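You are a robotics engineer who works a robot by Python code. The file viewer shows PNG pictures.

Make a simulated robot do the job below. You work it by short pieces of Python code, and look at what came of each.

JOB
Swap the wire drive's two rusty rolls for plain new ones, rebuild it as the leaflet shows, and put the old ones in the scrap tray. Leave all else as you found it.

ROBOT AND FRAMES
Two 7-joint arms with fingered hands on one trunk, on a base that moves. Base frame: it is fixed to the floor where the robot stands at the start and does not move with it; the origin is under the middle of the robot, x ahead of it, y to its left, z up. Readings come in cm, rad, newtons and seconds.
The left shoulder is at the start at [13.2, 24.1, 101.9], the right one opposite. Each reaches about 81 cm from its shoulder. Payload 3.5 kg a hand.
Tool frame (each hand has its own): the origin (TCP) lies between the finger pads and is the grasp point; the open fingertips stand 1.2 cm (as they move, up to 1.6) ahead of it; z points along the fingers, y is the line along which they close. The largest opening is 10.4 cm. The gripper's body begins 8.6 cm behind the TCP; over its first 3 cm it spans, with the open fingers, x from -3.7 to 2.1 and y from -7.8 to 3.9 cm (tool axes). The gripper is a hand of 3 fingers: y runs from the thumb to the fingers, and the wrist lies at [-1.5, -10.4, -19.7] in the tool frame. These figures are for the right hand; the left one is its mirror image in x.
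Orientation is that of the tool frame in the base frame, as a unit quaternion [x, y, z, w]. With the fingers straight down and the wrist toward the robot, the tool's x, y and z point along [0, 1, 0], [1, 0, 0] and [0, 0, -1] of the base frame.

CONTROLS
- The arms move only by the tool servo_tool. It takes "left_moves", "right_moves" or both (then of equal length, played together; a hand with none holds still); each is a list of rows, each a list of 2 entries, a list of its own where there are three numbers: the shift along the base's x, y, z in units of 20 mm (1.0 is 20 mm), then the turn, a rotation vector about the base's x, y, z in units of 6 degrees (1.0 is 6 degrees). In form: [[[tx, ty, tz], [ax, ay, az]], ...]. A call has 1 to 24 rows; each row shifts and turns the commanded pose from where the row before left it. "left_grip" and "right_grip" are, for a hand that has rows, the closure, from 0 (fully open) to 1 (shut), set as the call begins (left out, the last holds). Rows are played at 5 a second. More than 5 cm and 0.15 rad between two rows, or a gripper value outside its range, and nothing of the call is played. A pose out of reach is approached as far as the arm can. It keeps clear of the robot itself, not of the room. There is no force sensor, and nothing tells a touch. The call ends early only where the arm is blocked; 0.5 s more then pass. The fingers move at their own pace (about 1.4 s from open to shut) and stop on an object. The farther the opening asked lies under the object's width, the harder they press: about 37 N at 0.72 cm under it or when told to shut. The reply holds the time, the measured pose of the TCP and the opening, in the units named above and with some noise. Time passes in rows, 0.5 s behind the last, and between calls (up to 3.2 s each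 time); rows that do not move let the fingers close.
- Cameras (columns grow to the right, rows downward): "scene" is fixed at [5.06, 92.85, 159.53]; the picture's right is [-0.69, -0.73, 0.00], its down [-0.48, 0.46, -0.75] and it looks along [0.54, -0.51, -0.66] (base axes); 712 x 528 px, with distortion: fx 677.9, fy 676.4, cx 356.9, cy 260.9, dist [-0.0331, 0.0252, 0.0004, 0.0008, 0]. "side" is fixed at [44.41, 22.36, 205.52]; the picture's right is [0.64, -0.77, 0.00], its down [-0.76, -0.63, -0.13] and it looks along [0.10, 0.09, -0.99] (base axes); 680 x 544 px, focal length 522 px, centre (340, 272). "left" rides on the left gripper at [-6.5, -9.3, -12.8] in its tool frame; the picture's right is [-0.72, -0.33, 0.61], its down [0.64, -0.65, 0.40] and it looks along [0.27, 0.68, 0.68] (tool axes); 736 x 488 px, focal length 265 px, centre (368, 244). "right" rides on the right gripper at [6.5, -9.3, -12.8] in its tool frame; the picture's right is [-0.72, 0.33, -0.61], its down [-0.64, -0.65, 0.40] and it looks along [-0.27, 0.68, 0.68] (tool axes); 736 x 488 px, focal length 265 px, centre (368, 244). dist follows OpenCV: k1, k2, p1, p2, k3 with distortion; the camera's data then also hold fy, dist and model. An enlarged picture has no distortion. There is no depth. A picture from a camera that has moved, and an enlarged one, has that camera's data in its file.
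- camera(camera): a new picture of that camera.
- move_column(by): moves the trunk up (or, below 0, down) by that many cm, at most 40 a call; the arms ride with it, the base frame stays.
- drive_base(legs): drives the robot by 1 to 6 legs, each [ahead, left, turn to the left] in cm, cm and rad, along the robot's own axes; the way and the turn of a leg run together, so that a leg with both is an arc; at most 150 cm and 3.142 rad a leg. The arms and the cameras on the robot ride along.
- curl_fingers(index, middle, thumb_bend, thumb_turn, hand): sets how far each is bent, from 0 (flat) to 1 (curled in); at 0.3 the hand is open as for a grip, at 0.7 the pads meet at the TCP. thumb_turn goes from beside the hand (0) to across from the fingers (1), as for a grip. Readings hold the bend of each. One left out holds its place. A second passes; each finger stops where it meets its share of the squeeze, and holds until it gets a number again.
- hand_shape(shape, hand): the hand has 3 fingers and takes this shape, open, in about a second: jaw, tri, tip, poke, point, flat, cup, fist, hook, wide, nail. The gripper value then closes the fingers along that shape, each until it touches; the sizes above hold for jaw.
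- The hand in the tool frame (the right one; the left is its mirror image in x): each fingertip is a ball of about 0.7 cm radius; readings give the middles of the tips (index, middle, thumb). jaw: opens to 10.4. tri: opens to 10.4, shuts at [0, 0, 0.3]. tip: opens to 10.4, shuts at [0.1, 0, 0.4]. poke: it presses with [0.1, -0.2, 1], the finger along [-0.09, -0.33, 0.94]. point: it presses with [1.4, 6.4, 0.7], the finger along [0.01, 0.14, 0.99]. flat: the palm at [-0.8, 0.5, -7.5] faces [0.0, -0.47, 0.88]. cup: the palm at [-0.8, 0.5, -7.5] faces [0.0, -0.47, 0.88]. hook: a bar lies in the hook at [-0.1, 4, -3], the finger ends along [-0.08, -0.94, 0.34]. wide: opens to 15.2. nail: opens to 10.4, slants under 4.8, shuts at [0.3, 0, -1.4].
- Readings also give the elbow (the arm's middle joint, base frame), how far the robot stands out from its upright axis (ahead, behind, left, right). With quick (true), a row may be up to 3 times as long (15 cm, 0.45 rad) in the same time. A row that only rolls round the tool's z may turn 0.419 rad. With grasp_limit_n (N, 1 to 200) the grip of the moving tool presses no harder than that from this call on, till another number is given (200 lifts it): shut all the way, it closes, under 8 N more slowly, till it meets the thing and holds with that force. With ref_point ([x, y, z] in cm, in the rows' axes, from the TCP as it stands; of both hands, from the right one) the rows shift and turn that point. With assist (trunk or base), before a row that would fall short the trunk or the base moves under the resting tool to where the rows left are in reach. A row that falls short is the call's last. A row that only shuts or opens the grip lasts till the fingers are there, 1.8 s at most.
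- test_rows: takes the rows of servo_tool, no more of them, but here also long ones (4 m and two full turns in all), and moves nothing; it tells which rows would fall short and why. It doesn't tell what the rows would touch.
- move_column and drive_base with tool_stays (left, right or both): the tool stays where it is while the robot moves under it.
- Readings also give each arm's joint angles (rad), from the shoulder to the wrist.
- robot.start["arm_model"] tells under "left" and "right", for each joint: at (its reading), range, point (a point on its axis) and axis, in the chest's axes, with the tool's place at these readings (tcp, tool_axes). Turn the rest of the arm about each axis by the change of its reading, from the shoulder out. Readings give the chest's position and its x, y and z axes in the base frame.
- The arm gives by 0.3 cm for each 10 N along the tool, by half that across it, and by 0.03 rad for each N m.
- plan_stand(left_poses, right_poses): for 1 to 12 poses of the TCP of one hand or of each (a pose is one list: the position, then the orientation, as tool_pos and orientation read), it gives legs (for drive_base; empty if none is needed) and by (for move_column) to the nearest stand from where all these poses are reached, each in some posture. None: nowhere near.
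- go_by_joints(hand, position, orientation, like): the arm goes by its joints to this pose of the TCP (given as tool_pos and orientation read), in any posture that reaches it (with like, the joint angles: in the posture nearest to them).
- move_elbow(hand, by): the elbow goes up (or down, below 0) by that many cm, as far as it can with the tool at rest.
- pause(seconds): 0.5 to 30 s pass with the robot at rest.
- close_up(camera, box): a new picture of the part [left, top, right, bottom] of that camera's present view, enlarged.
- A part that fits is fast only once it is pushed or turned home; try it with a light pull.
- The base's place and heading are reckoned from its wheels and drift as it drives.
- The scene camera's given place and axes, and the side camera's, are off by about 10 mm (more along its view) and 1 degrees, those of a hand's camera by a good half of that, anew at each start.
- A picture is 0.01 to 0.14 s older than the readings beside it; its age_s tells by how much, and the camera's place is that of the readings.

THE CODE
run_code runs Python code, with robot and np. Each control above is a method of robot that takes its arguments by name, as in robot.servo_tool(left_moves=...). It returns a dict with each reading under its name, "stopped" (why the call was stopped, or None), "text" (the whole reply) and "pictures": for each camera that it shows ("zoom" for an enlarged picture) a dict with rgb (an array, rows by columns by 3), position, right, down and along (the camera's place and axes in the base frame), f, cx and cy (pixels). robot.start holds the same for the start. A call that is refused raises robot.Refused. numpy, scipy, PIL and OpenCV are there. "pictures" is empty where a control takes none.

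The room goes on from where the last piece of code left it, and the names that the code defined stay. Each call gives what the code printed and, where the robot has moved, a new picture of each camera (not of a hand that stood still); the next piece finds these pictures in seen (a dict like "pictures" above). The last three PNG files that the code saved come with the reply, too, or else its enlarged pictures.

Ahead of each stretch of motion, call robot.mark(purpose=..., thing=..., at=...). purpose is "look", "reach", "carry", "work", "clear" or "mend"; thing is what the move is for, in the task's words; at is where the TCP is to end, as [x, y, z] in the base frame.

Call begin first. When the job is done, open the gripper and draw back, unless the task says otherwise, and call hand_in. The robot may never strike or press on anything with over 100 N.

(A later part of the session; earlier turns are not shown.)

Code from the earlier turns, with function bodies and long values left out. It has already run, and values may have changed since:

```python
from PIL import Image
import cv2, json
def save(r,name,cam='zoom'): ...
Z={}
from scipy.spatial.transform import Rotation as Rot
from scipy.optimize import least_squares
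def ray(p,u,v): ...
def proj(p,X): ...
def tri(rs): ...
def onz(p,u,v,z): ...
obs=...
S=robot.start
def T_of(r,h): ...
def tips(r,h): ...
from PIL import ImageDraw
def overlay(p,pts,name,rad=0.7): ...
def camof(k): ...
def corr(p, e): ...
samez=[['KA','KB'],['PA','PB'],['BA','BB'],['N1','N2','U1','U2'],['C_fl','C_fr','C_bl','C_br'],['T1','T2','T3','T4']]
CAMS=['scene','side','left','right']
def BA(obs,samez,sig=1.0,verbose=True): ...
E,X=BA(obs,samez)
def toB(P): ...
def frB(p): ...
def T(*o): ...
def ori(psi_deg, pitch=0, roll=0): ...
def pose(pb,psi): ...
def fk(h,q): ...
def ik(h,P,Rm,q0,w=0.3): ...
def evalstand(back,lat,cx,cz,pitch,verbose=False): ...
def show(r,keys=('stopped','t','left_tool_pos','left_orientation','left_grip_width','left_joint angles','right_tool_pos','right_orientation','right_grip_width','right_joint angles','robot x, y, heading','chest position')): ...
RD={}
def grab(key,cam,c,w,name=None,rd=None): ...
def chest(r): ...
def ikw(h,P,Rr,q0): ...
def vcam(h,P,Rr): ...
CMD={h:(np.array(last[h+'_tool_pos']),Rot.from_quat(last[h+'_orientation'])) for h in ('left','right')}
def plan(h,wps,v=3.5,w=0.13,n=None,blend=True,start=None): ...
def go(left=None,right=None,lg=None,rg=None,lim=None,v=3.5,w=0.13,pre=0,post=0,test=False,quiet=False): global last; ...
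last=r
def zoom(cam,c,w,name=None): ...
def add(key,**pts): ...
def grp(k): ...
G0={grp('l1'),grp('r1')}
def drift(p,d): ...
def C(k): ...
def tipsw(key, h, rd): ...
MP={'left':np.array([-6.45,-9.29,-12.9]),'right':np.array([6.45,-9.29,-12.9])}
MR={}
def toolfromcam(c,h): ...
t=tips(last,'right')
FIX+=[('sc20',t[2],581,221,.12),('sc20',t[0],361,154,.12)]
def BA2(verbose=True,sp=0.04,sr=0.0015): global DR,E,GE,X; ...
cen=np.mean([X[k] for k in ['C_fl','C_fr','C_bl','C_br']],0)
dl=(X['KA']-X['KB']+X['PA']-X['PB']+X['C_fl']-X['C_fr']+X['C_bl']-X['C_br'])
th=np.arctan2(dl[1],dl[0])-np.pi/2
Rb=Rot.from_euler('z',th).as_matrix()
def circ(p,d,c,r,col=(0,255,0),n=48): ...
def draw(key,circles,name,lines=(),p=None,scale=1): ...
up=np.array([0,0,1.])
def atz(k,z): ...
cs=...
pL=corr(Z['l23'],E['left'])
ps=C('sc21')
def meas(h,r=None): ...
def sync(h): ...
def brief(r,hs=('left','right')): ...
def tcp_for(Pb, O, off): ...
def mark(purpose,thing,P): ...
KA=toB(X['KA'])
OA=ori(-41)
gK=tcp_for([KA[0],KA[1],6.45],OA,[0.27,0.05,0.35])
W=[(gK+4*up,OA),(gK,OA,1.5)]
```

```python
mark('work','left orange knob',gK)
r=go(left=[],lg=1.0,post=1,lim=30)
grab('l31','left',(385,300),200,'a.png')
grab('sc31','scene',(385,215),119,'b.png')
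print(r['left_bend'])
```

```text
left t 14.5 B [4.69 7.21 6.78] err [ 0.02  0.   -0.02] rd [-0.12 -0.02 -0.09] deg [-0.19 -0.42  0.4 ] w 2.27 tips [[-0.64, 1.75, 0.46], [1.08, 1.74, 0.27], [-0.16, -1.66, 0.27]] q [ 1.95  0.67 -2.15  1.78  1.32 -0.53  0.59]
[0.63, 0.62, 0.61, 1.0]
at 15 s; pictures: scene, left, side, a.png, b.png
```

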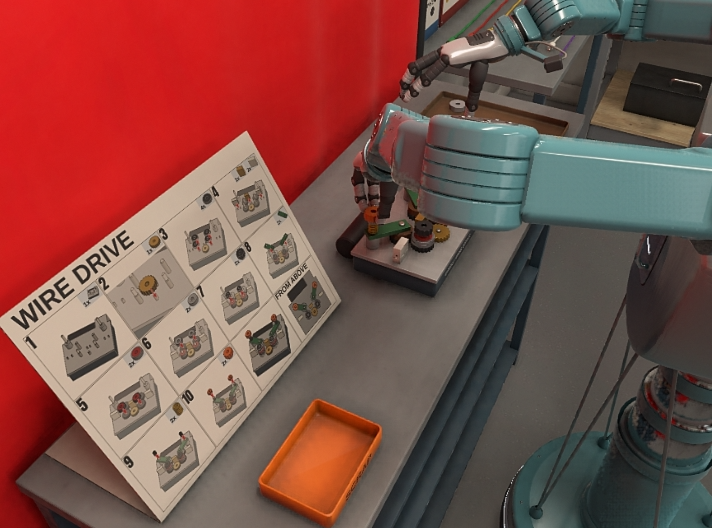

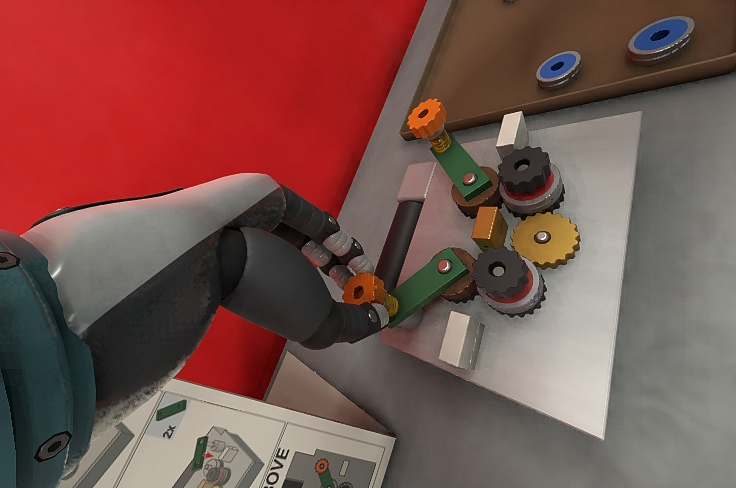

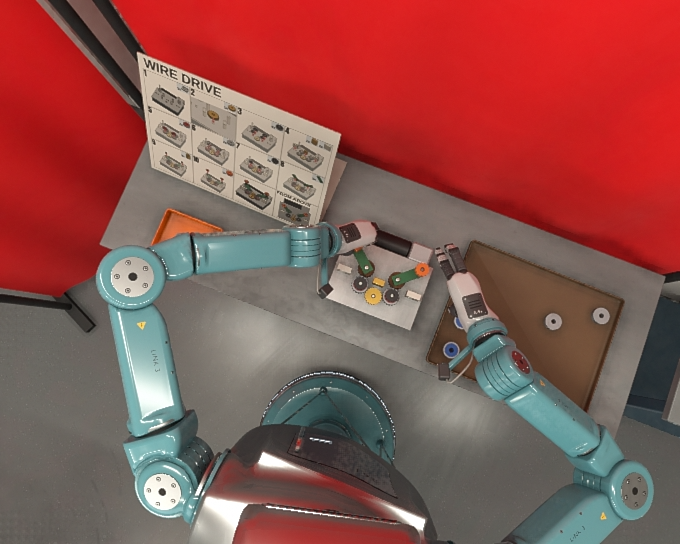

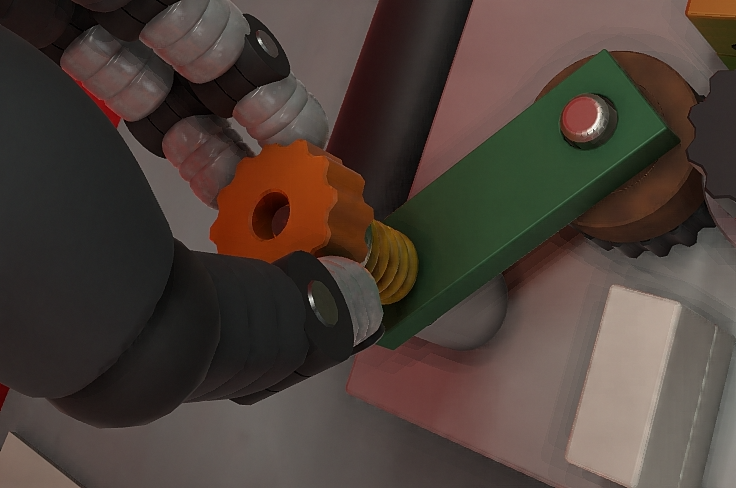

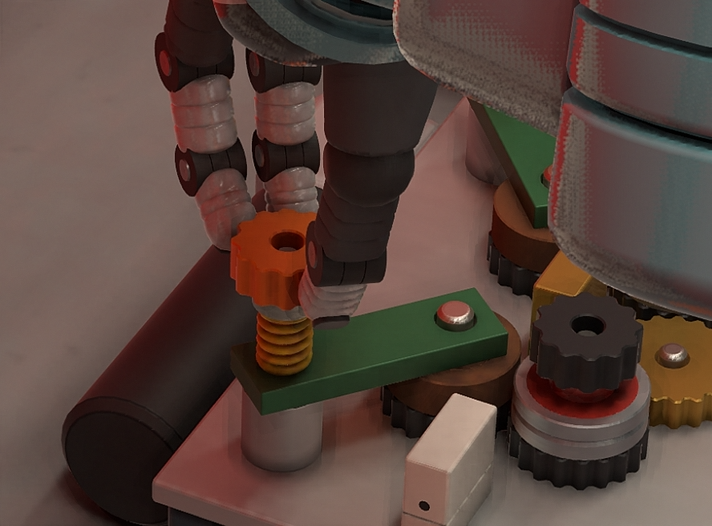

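```python
mark('work','left orange knob',gK+0.8*up)
r=go(left=[(gK+0.8*up,OA,0.2)])
grab('l32','left',(385,300),200,'a.png')
grab('sc32','scene',(385,215),119,'b.png')
print(r['left_bend'])
```

```text
left t 15.7 B [4.8  7.24 6.99] err [ 0.14  0.04 -0.61] rd [ 0.01  0.04 -0.68] deg [-0.1  -0.11  0.44] w 1.71 tips [[-0.82, 1.54, 0.25], [1.19, 1.75, 0.33], [-0.09, -1.47, 0.24]] q [ 1.96  0.67 -2.15  1.79  1.33 -0.54  0.59]
[0.64, 0.62, 0.63, 1.0]
at 16 s; pictures: scene, left, side, a.png, b.png
```

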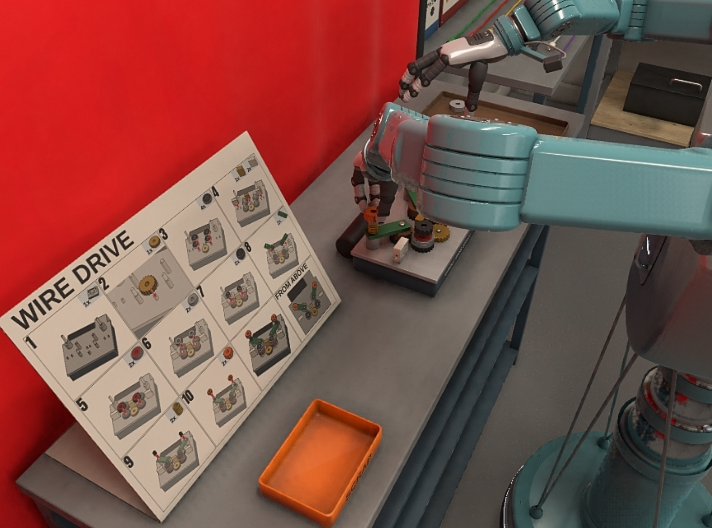

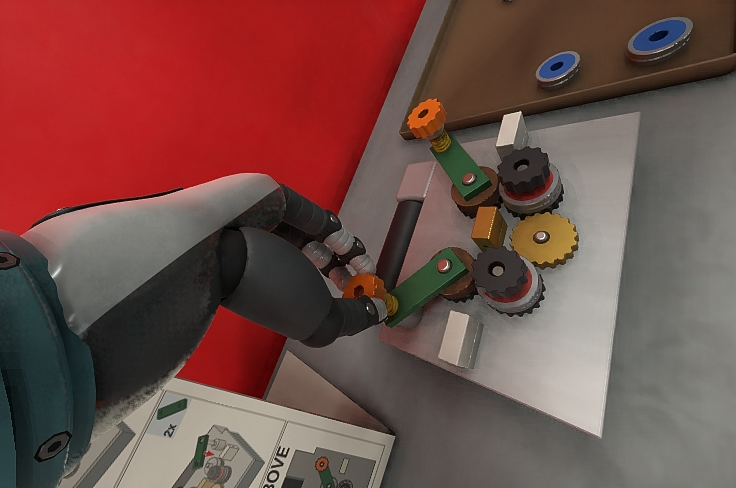

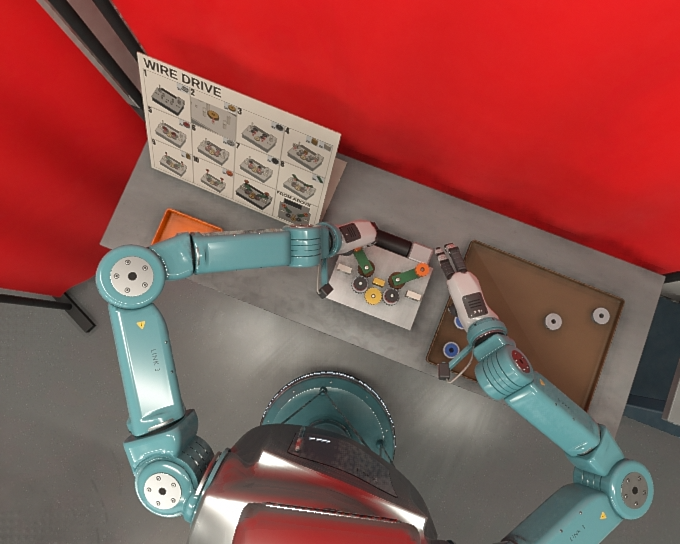

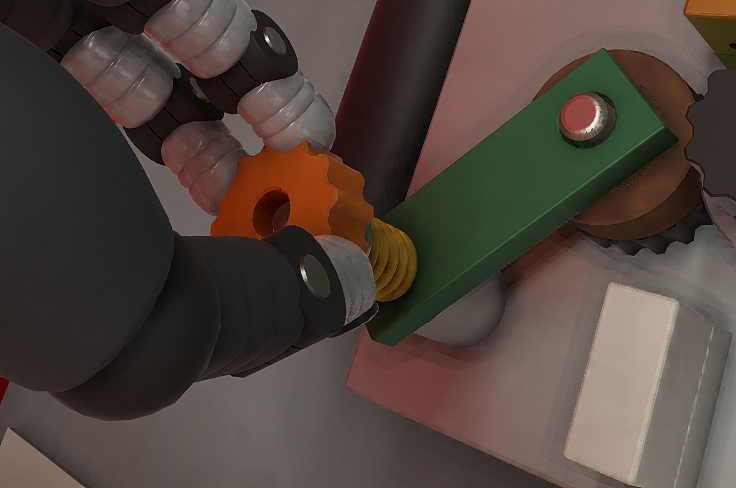

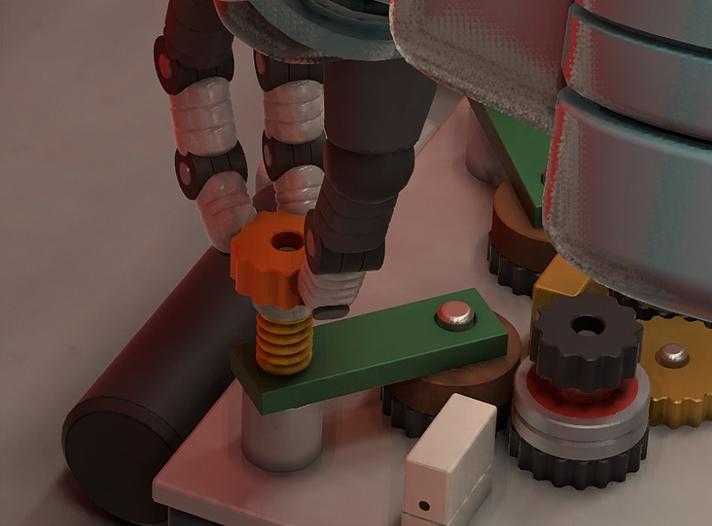

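```python
a=Z['sc31']['rgb'][190:400,200:380]; b=Z['sc32']['rgb'][190:400,200:380]
Image.fromarray(np.hstack([a,b])).resize((1440,840),Image.BICUBIC).save('a.png')
p=zoom('scene',(222,385),119); Image.fromarray(p['rgb']).resize((1424,1052),Image.BICUBIC).save('b.png')
p=zoom('scene',(90,335),119); Image.fromarray(p['rgb']).resize((1424,1052),Image.BICUBIC).save('c.png')
```

```text
at 16 s; pictures: a.png, b.png, c.png
```

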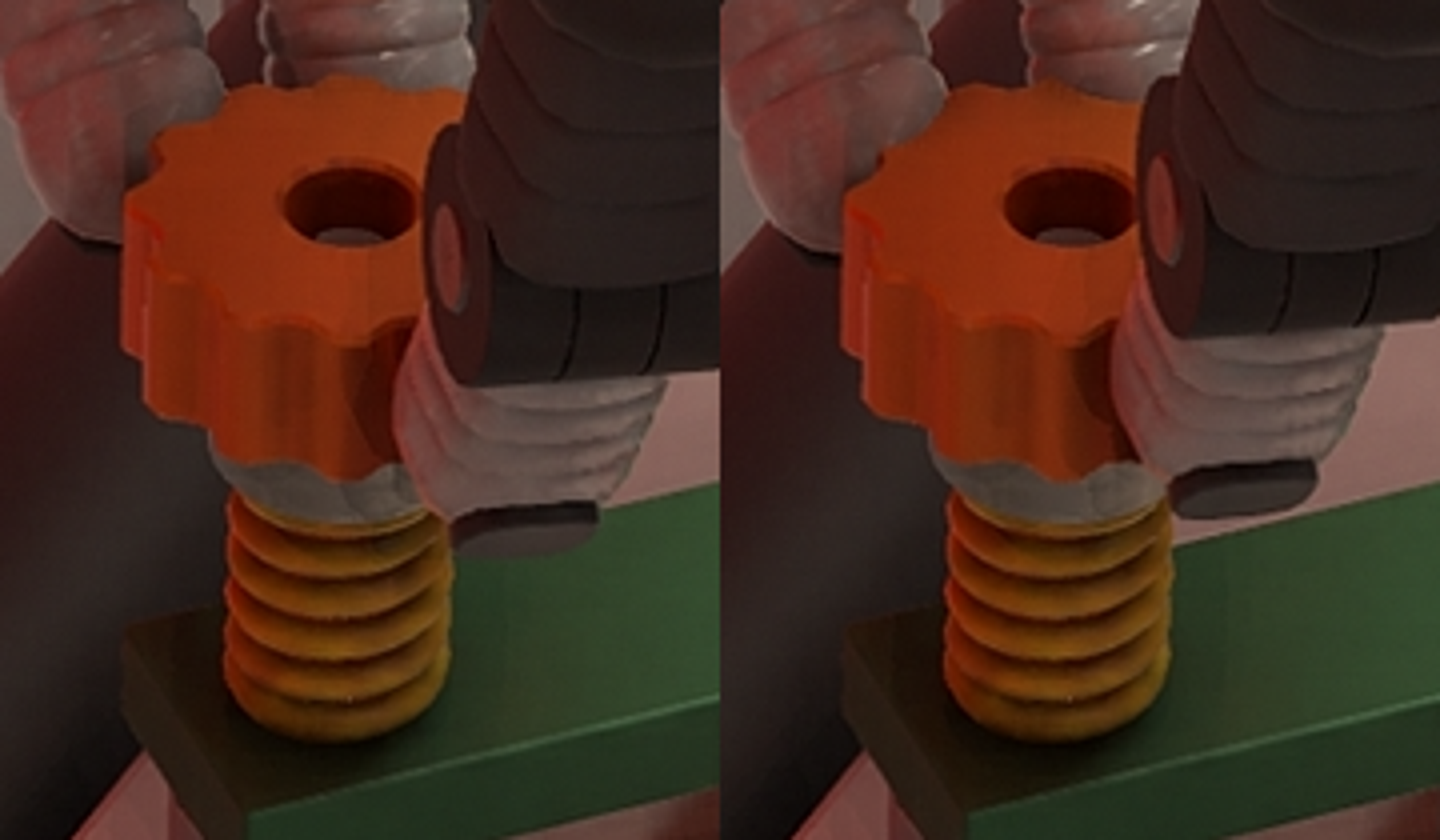

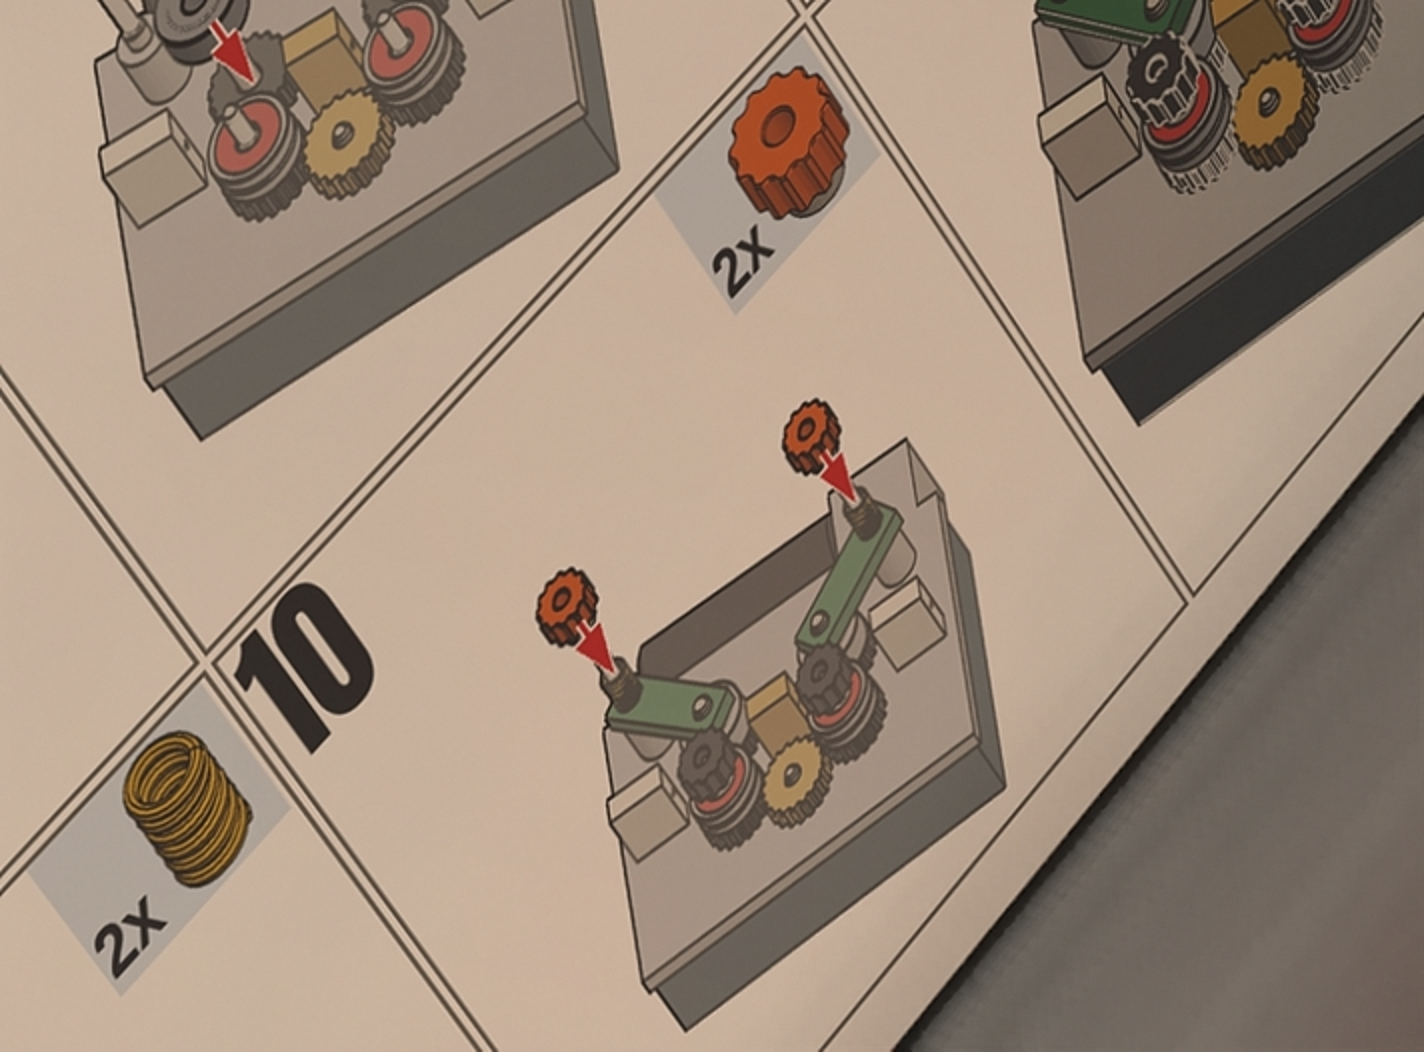

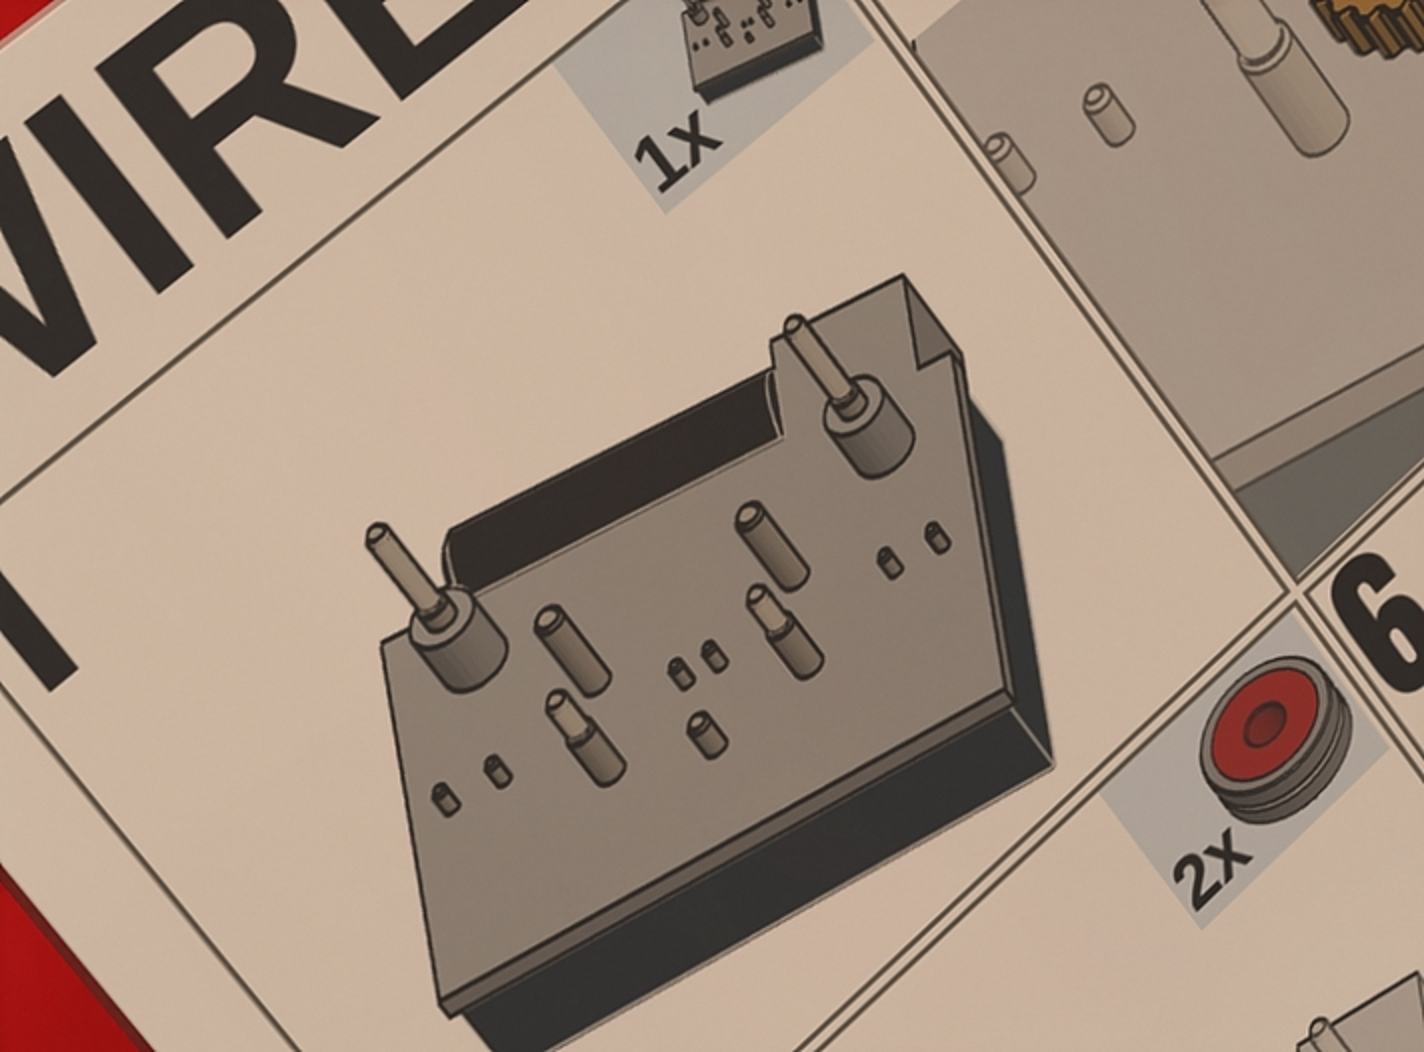

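```python
offK=[0.27,0.05,0.35]
W=[(gK+0.15*up,OA,0.4)]+[(tcp_for([KA[0],KA[1],6.6],ori(a),offK),ori(a)) for a in (-33,-25,-16)]
mark('work','left orange knob',W[-1][0])
r=go(left=W,w=0.09)
grab('l33','left',(385,300),200,'a.png')
grab('sc33','scene',(385,215),119,'b.png')
print(r['text'])
```

```text
left t 17.5 B [4.79 7.1  6.9 ] err [ 0.04 -0.03 -0.05] rd [-0.18  0.05 -0.07] deg [-0.14 -0.55  0.24] w 1.67 tips [[-0.68, 1.51, 0.29], [1.19, 1.75, 0.33], [-0.03, -1.51, 0.25]] q [ 1.91  0.62 -2.08  1.88  0.94 -0.86  1.31]
t: 17.5
left_tool_pos: [62.9, 31.53, 96.5]
left_orientation: [0.696, 0.718, 0.004, 0.004]
left_grip_width: 1.67
left_shape: jaw
left_bend: [0.65, 0.62, 0.63, 1.0]
left_fingertips: [[-0.68, 1.51, 0.29], [1.19, 1.75, 0.33], [-0.03, -1.51, 0.25]]
left_joint angles: [1.908, 0.623, -2.075, 1.885, 0.942, -0.862, 1.309]
left_elbow: [34.11, 50.72, 127.1]
right_tool_pos: [66.85, 13.18, 106.31]
right_orientation: [0.312, 0.931, 0.18, 0.062]
right_grip_width: 10.37
right_shape: jaw
right_bend: [0.3, 0.3, 0.3, 0.97]
right_fingertips: [[0.64, 5.82, 0.27], [-1.11, 5.89, 0.37], [0.11, -5.93, 0.17]]
right_joint angles: [1.251, 0.738, -1.127, 2.128, 0.705, -1.047, 0.763]
right_elbow: [55.6, -28.16, 113.24]
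left joints allow a turn about the tool's z of: [0.349, -2.618]
trunk travel left (down, up): [-31.9, 43.5]
robot x, y, heading: [15.94, 3.75, 0.303]
stands out: [59.3, 24.0, 46.8, 49.5]
chest position: [19.61, 4.69, 122.69]
chest axes: [[0.9479, 0.2983, -0.1116], [-0.3002, 0.9539, -0.0002], [0.1064, 0.0337, 0.9937]]
at 17 s; pictures: scene, left, side, a.png, b.png
```

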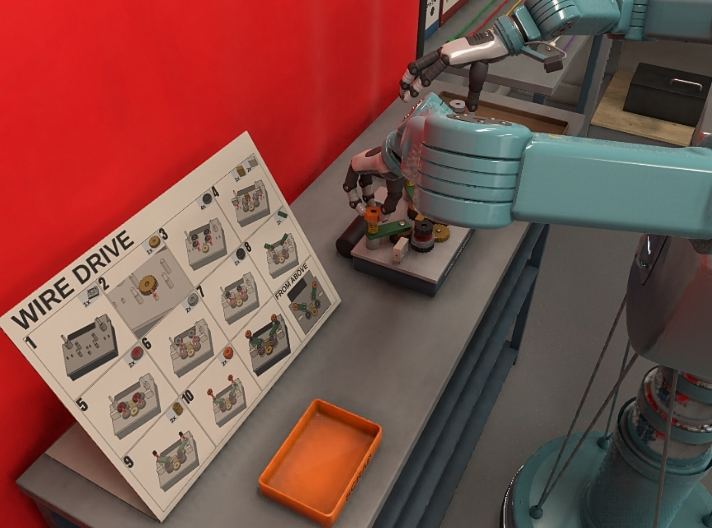

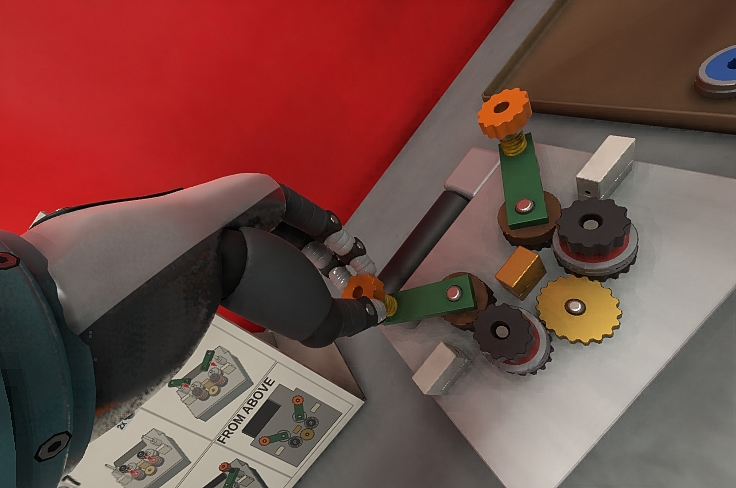

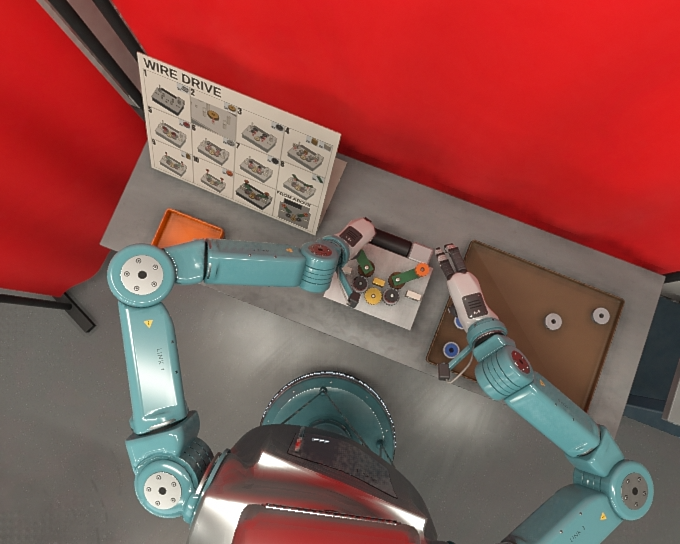

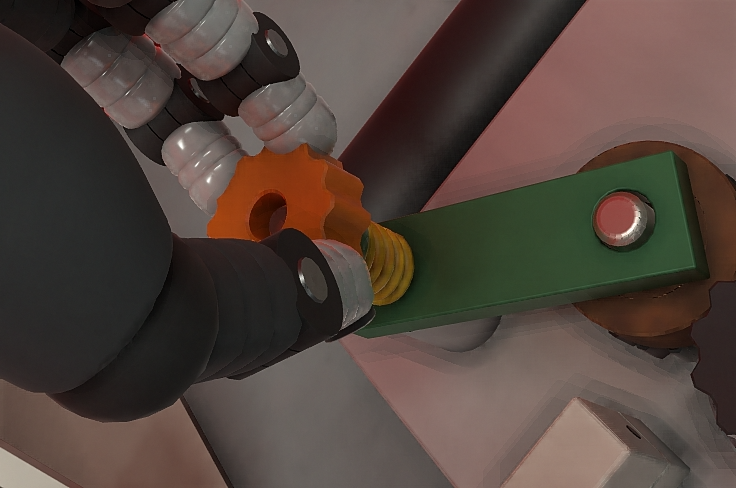

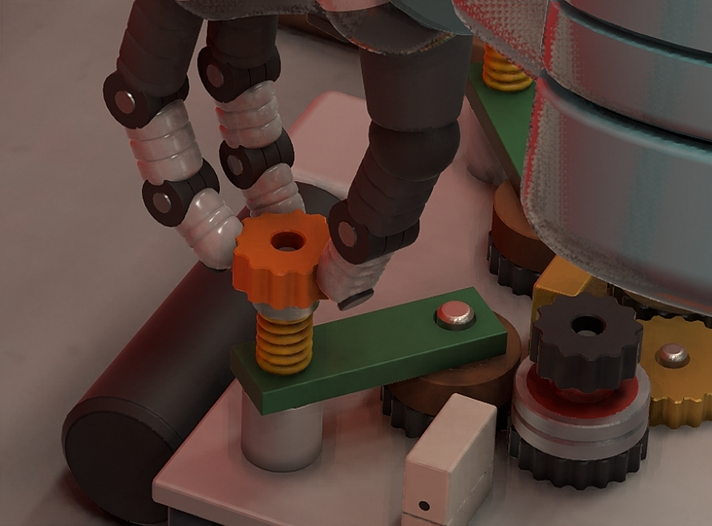

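```python
a=Z['sc32']['rgb'][200:350,225:345]; b=Z['sc33']['rgb'][200:350,225:345]
Image.fromarray(np.hstack([a,b])).resize((1440,900),Image.BICUBIC).save('a.png')
def holec(img,box,thr=None):
    x0,y0,x1,y1=box; g=img[y0:y1,x0:x1].astype(float)[...,0]
    g=cv2.GaussianBlur(g,(0,0),0.7); g=cv2.resize(g,None,fx=8,fy=8,interpolation=cv2.INTER_CUBIC)
    t=thr or (np.percentile(g,10)+np.percentile(g,75))/2
    m=(g<t).astype(np.uint8); cs,_=cv2.findContours(m,cv2.RETR_EXTERNAL,cv2.CHAIN_APPROX_NONE)
    c=max(cs,key=cv2.contourArea); c=cv2.convexHull(c); e=cv2.fitEllipse(c)
    return np.array([x0+(e[0][0]+.5)/8-.5,y0+(e[0][1]+.5)/8-.5]).round(2),(np.array(e[1])/8).round(1)
for k in ('sc31','sc32','sc33'):
    print(k,Z[k]['cx'],Z[k]['cy'],Z[k]['rgb'][225:258,287,0])
a=Z['l32']['rgb'][130:330,200:430]; b=Z['l33']['rgb'][130:330,200:430]
Image.fromarray(np.hstack([a,b])).resize((1380,600),Image.BICUBIC).save('b.png')
```

```text
sc31 188.6 536.7 [144 144 143 142 132 123 111  76  64  54  48  47  46  45  45  45  44  42
  42  40  39  34  65  67  65  66  92 134 141 143 143 144 146]
sc32 188.6 536.7 [138 139 139 138 131 127 113  73  62  52  46  44  44  46  46  47  47  45
  43  42  39  35  65  68  66  66  91 134 142 144 142 144 144]
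sc33 188.6 536.7 [133 131 133 134 137 140 122  82  69  57  49  49  48  49  49  49  49  46
  46  44  39  35  66  67  65  67 109 150 153 155 153 155 156]
at 17 s; pictures: a.png, b.png
```

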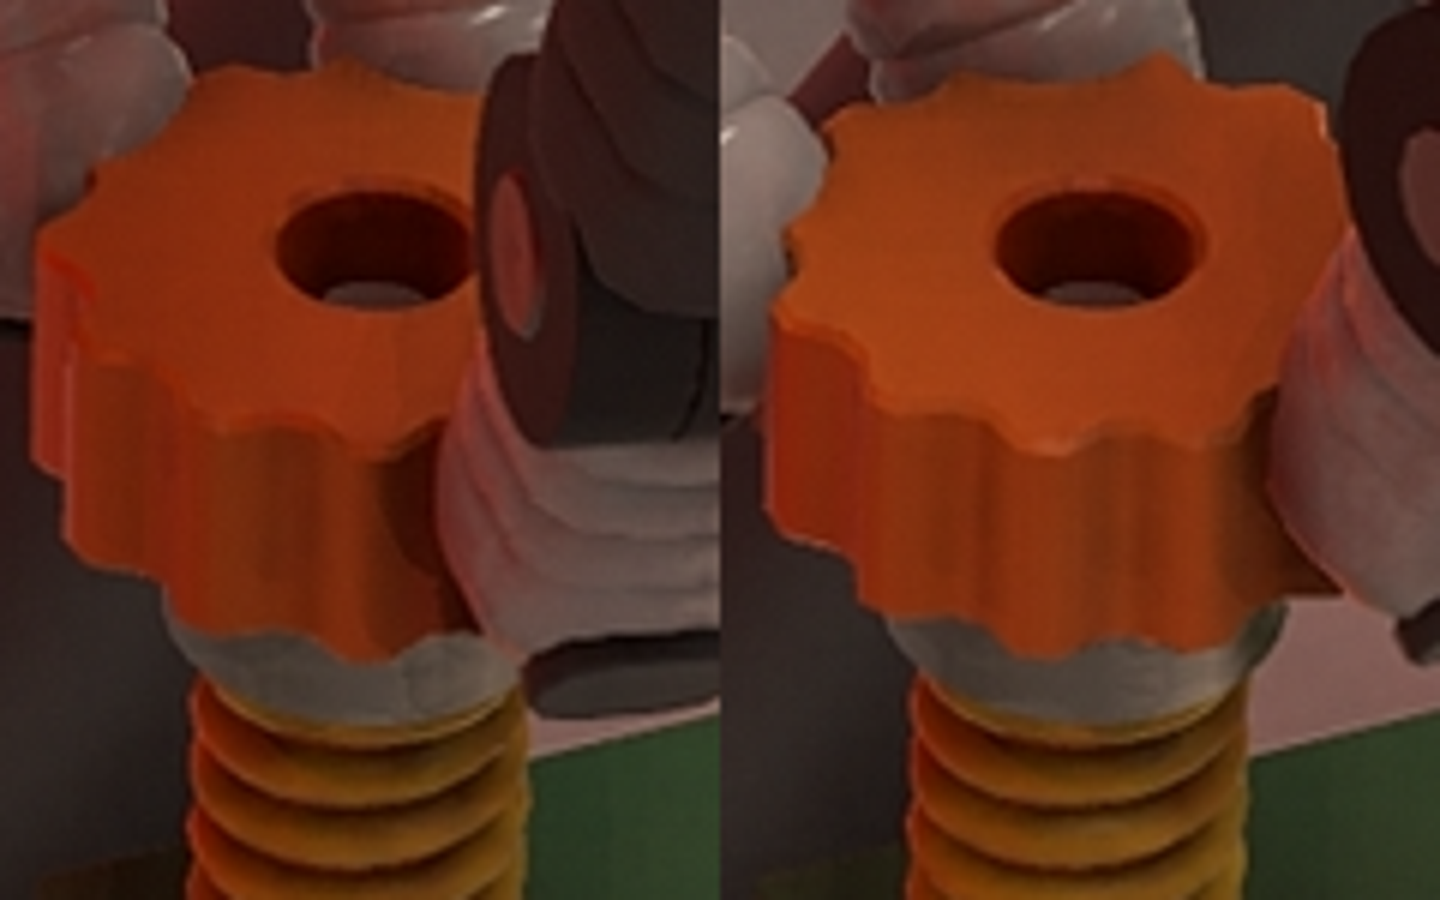

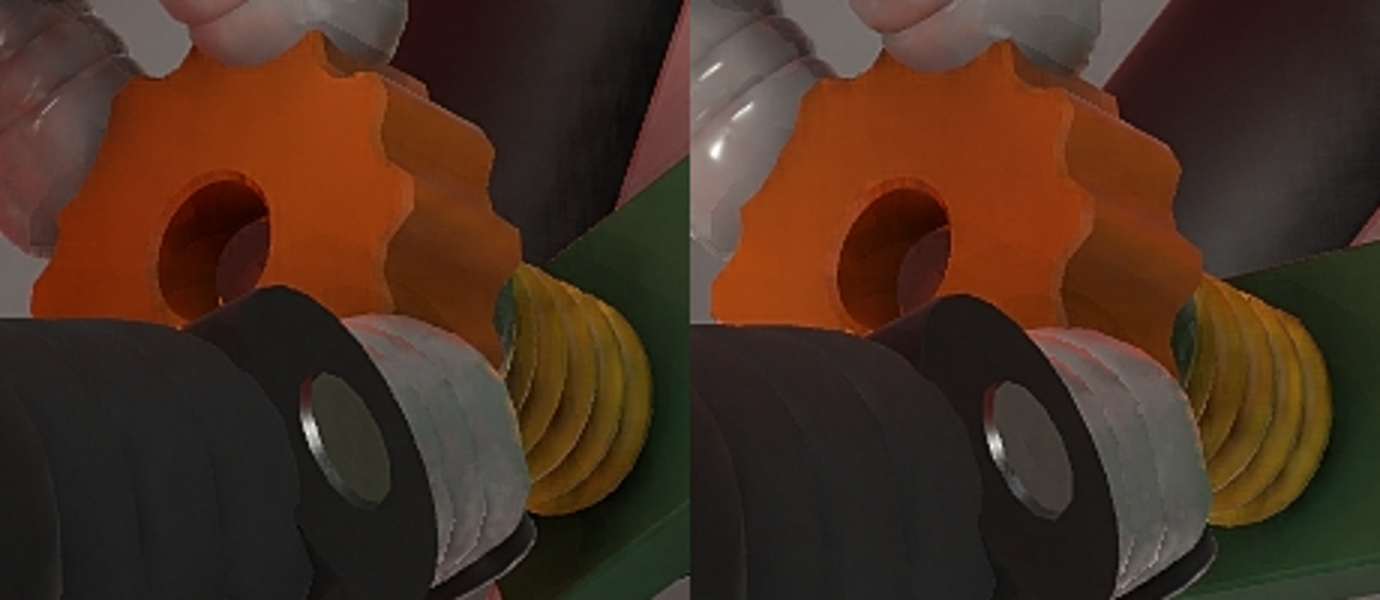

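```python
W=[(tcp_for([KA[0],KA[1],6.62],ori(a),offK),ori(a)) for a in (-7,2,11,19)]
go(left=W,w=0.13,test=True)
mark('work','left orange knob',W[-1][0])
r=go(left=W,w=0.13)
grab('l34','left',(385,300),200,'b.png')
grab('sc34','scene',(385,215),119)
a=Z['sc31']['rgb'][200:350,225:345]; b=Z['sc34']['rgb'][200:350,225:345]
Image.fromarray(np.hstack([a,b])).resize((1440,900),Image.BICUBIC).save('a.png')
for k in ('sc31','sc33','sc34'):
    print(k,Z[k]['rgb'][225:258,287,0]); print(Z[k]['rgb'][305:326,287,2])
```

```text
left 5 every row is in reach
left fingertips at the last pose, as now bent (base frame): [[64.8, 31.8, 96.2], [63.7, 33.5, 96.1], [61.8, 30.6, 96.2]]
left t 18.8 B [4.94 6.88 6.82] err [ 0.02 -0.22 -0.15] rd [-0.   -0.18 -0.23] deg [-0.22 -0.37  0.29] w 1.65 tips [[-0.68, 1.51, 0.29], [1.1, 1.72, 0.35], [-0.14, -1.57, 0.34]] q [ 1.85  0.45 -2.    1.82  0.96 -1.32  1.88]
sc31 [144 144 143 142 132 123 111  76  64  54  48  47  46  45  45  45  44  42
  42  40  39  34  65  67  65  66  92 134 141 143 143 144 146]
[10 11 11  9 17 36 46 50 48 49 48 48 57 55 66 57 18 20 29 12  0]
sc33 [133 131 133 134 137 140 122  82  69  57  49  49  48  49  49  49  49  46
  46  44  39  35  66  67  65  67 109 150 153 155 153 155 156]
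[21 31 43 52 56 57 57 57 56 57 57 57 57 56 54 41 18 21 27 11  0]
sc34 [158 157 155 155 163 156 111  77  72  62  60  59  59  59  59  57  56  54
  54  53  50  51  67  67  71  72 144 170 171 172 175 175 179]
[20 22 28 39 43 52 58 57 58 59 59 60 59 57 54 33 19 16 30 14  0]
at 19 s; pictures: scene, left, side, b.png, a.png
```

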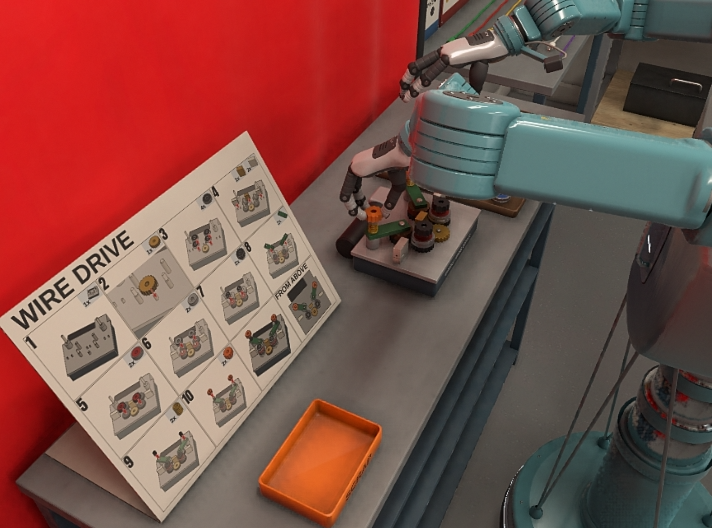

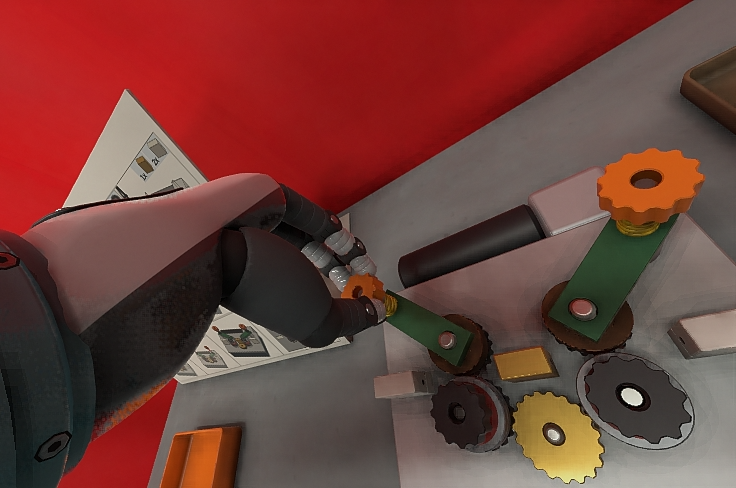

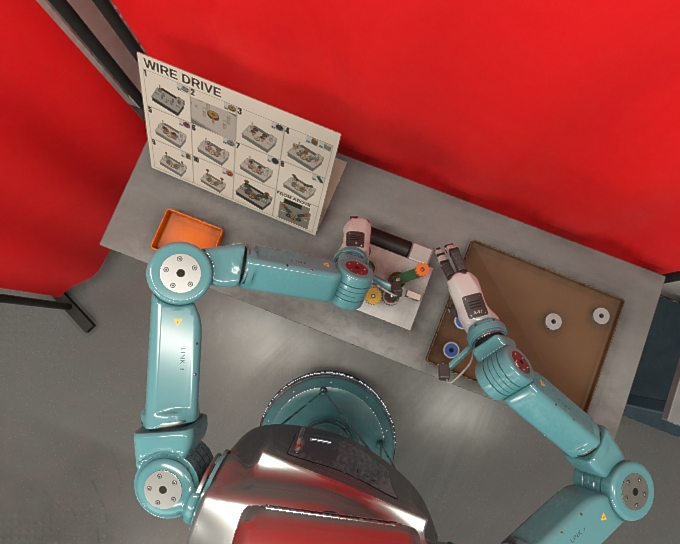

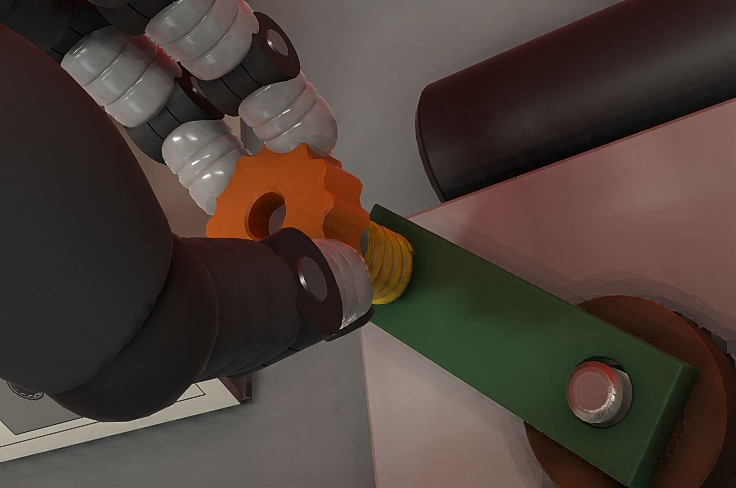

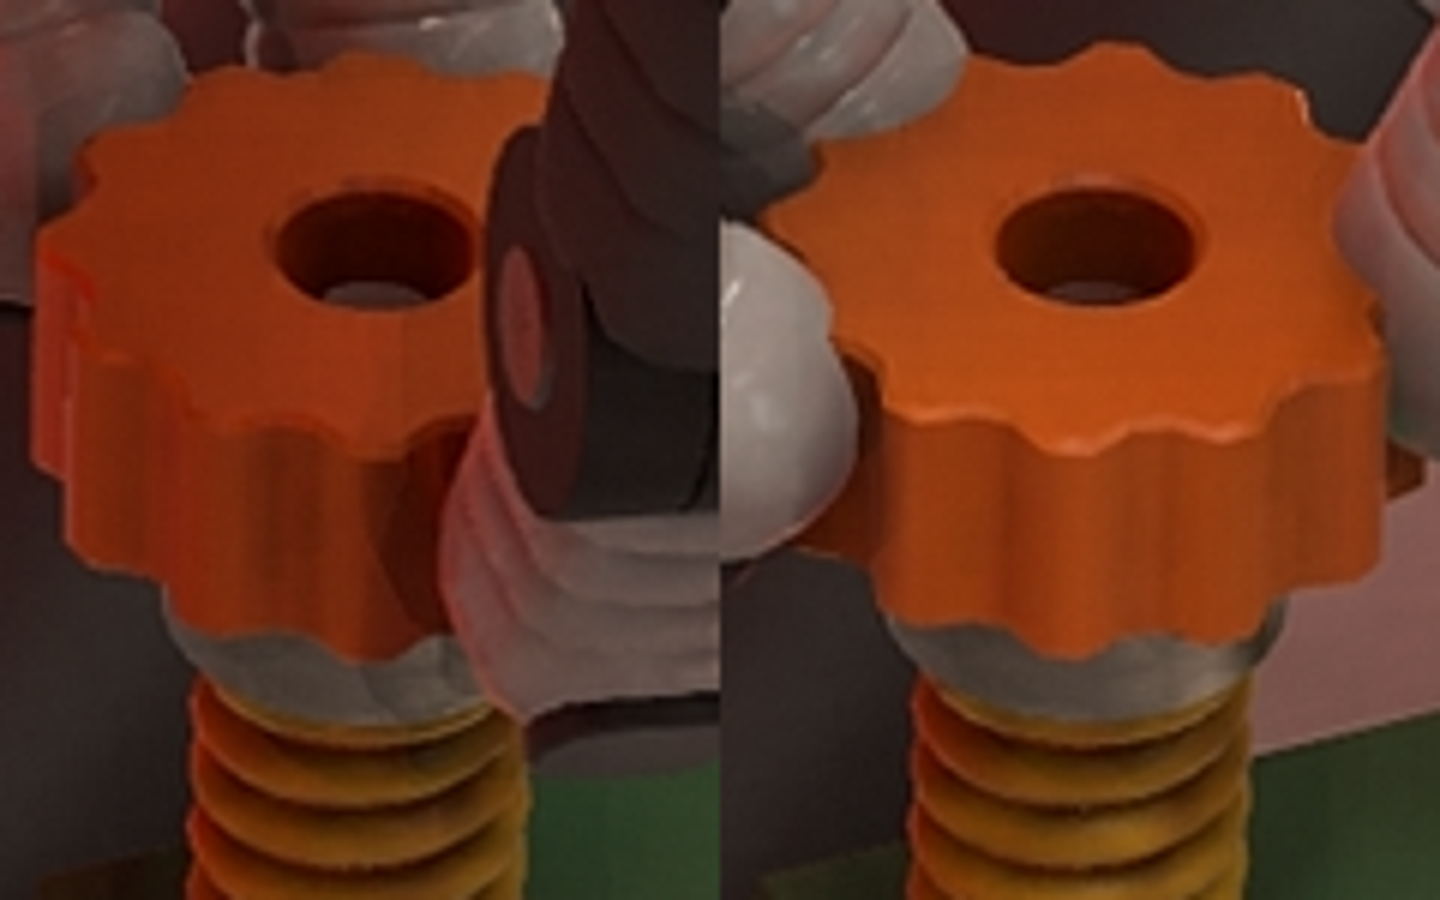

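```python
print([l for l in last['text'].split('\n') if 'allow' in l])
P,O=meas('left'); print('axis in tool',O.inv().apply(frB([KA[0],KA[1],7.1])-P).round(2))
for k in ('l31','l32','l33','l34'):
    p,R=toolfromcam(Z[k],'left'); print(k,(R.T@(X['KA']-p)).round(2))
def roll(d,n): return [[[0,0,0],[0,0,d/n/6]]]*n
print(robot.test_rows(left_moves=roll(140,14))['text'])
print(robot.test_rows(left_moves=roll(-200,20))['text'])
try: print(robot.test_rows(left_moves=roll(-140,7),ref_point=[0.1,0.2,0])['text'])
except Exception as e: print(e)
print('leaflet corners',toB(tri([ray(corr(S['pictures']['side'],E['side']),341,133),ray(corr(S['pictures']['scene'],E['scene']),246.5,131)])[0]).round(1),toB(tri([ray(corr(S['pictures']['side'],E['side']),317,235),ray(corr(S['pictures']['scene'],E['scene']),341,299)])[0]).round(1))
```

```text
["left joints allow a turn about the tool's z of: [1.047, -2.094]"]
axis in tool [ 0.48  0.11 -0.29]
l31 [ 0.25  0.04 -0.3 ]
l32 [ 0.15 -0.03 -0.09]
l33 [ 0.29  0.01 -0.18]
l34 [ 0.48  0.11 -0.27]
left hand would fall short: row 13, 14 (row 13: joint 3, 6 at its end (1 is at the shoulder); short by 0.3 cm and 0.105 rad; the last pose is in reach with the trunk moved by -5.0 cm; with assist the robot looks for a place from which the rows are in reach)
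left fingertips at the last pose, as now bent (base frame): [[61.6, 32.4, 96.2], [61.3, 30.5, 96.1], [64.6, 31.5, 96.2]]
left hand would fall short: row 18, 19, 20 (row 18: the arm is stretched; short by 0.1 cm and 0.157 rad; the last pose is in reach with the trunk moved by -5.0 cm; with assist the robot looks for a place from which the rows are in reach)
left fingertips at the last pose, as now bent (base frame): [[61.4, 31.9, 96.2], [61.8, 30.0, 96.1], [64.5, 32.1, 96.2]]
every row is in reach
left fingertips at the last pose, as now bent (base frame): [[62.0, 30.7, 96.2], [63.8, 30.0, 96.1], [63.4, 33.4, 96.2]]
leaflet corners [20.4 16.9 22. ] [ 5.5 17.  -3.8]
at 19 s; pictures: scene, side
```

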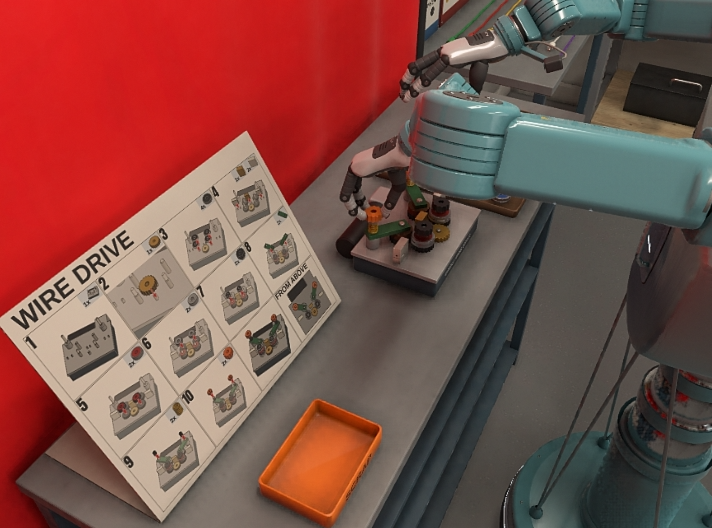

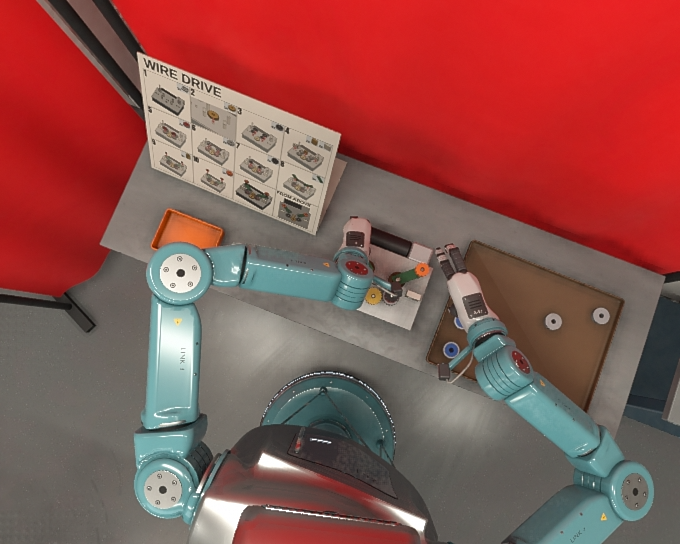

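```python
def Cn(k): return corr(Z[k],E[camof(k)])
grab('l35','left',(540,310),390)
pts=['KB','PA','PB','BA','BB','G']
draw('l35',[(X[k],0.33 if k[0] in 'PG' else 0.45) for k in pts],'a.png',p=Cn('l35'),scale=2)
draw('l34',[(X['KA'],.45),(X['KA'],1.45),(X['PA'],.35)],'b.png',p=Cn('l34'),scale=2)
draw('l32',[(X['KA'],.45),(X['KA'],1.45),(X['PA'],.35)],'c.png',p=Cn('l32'),scale=2)
```

```text
at 19 s; pictures: a.png, b.png, c.png
```

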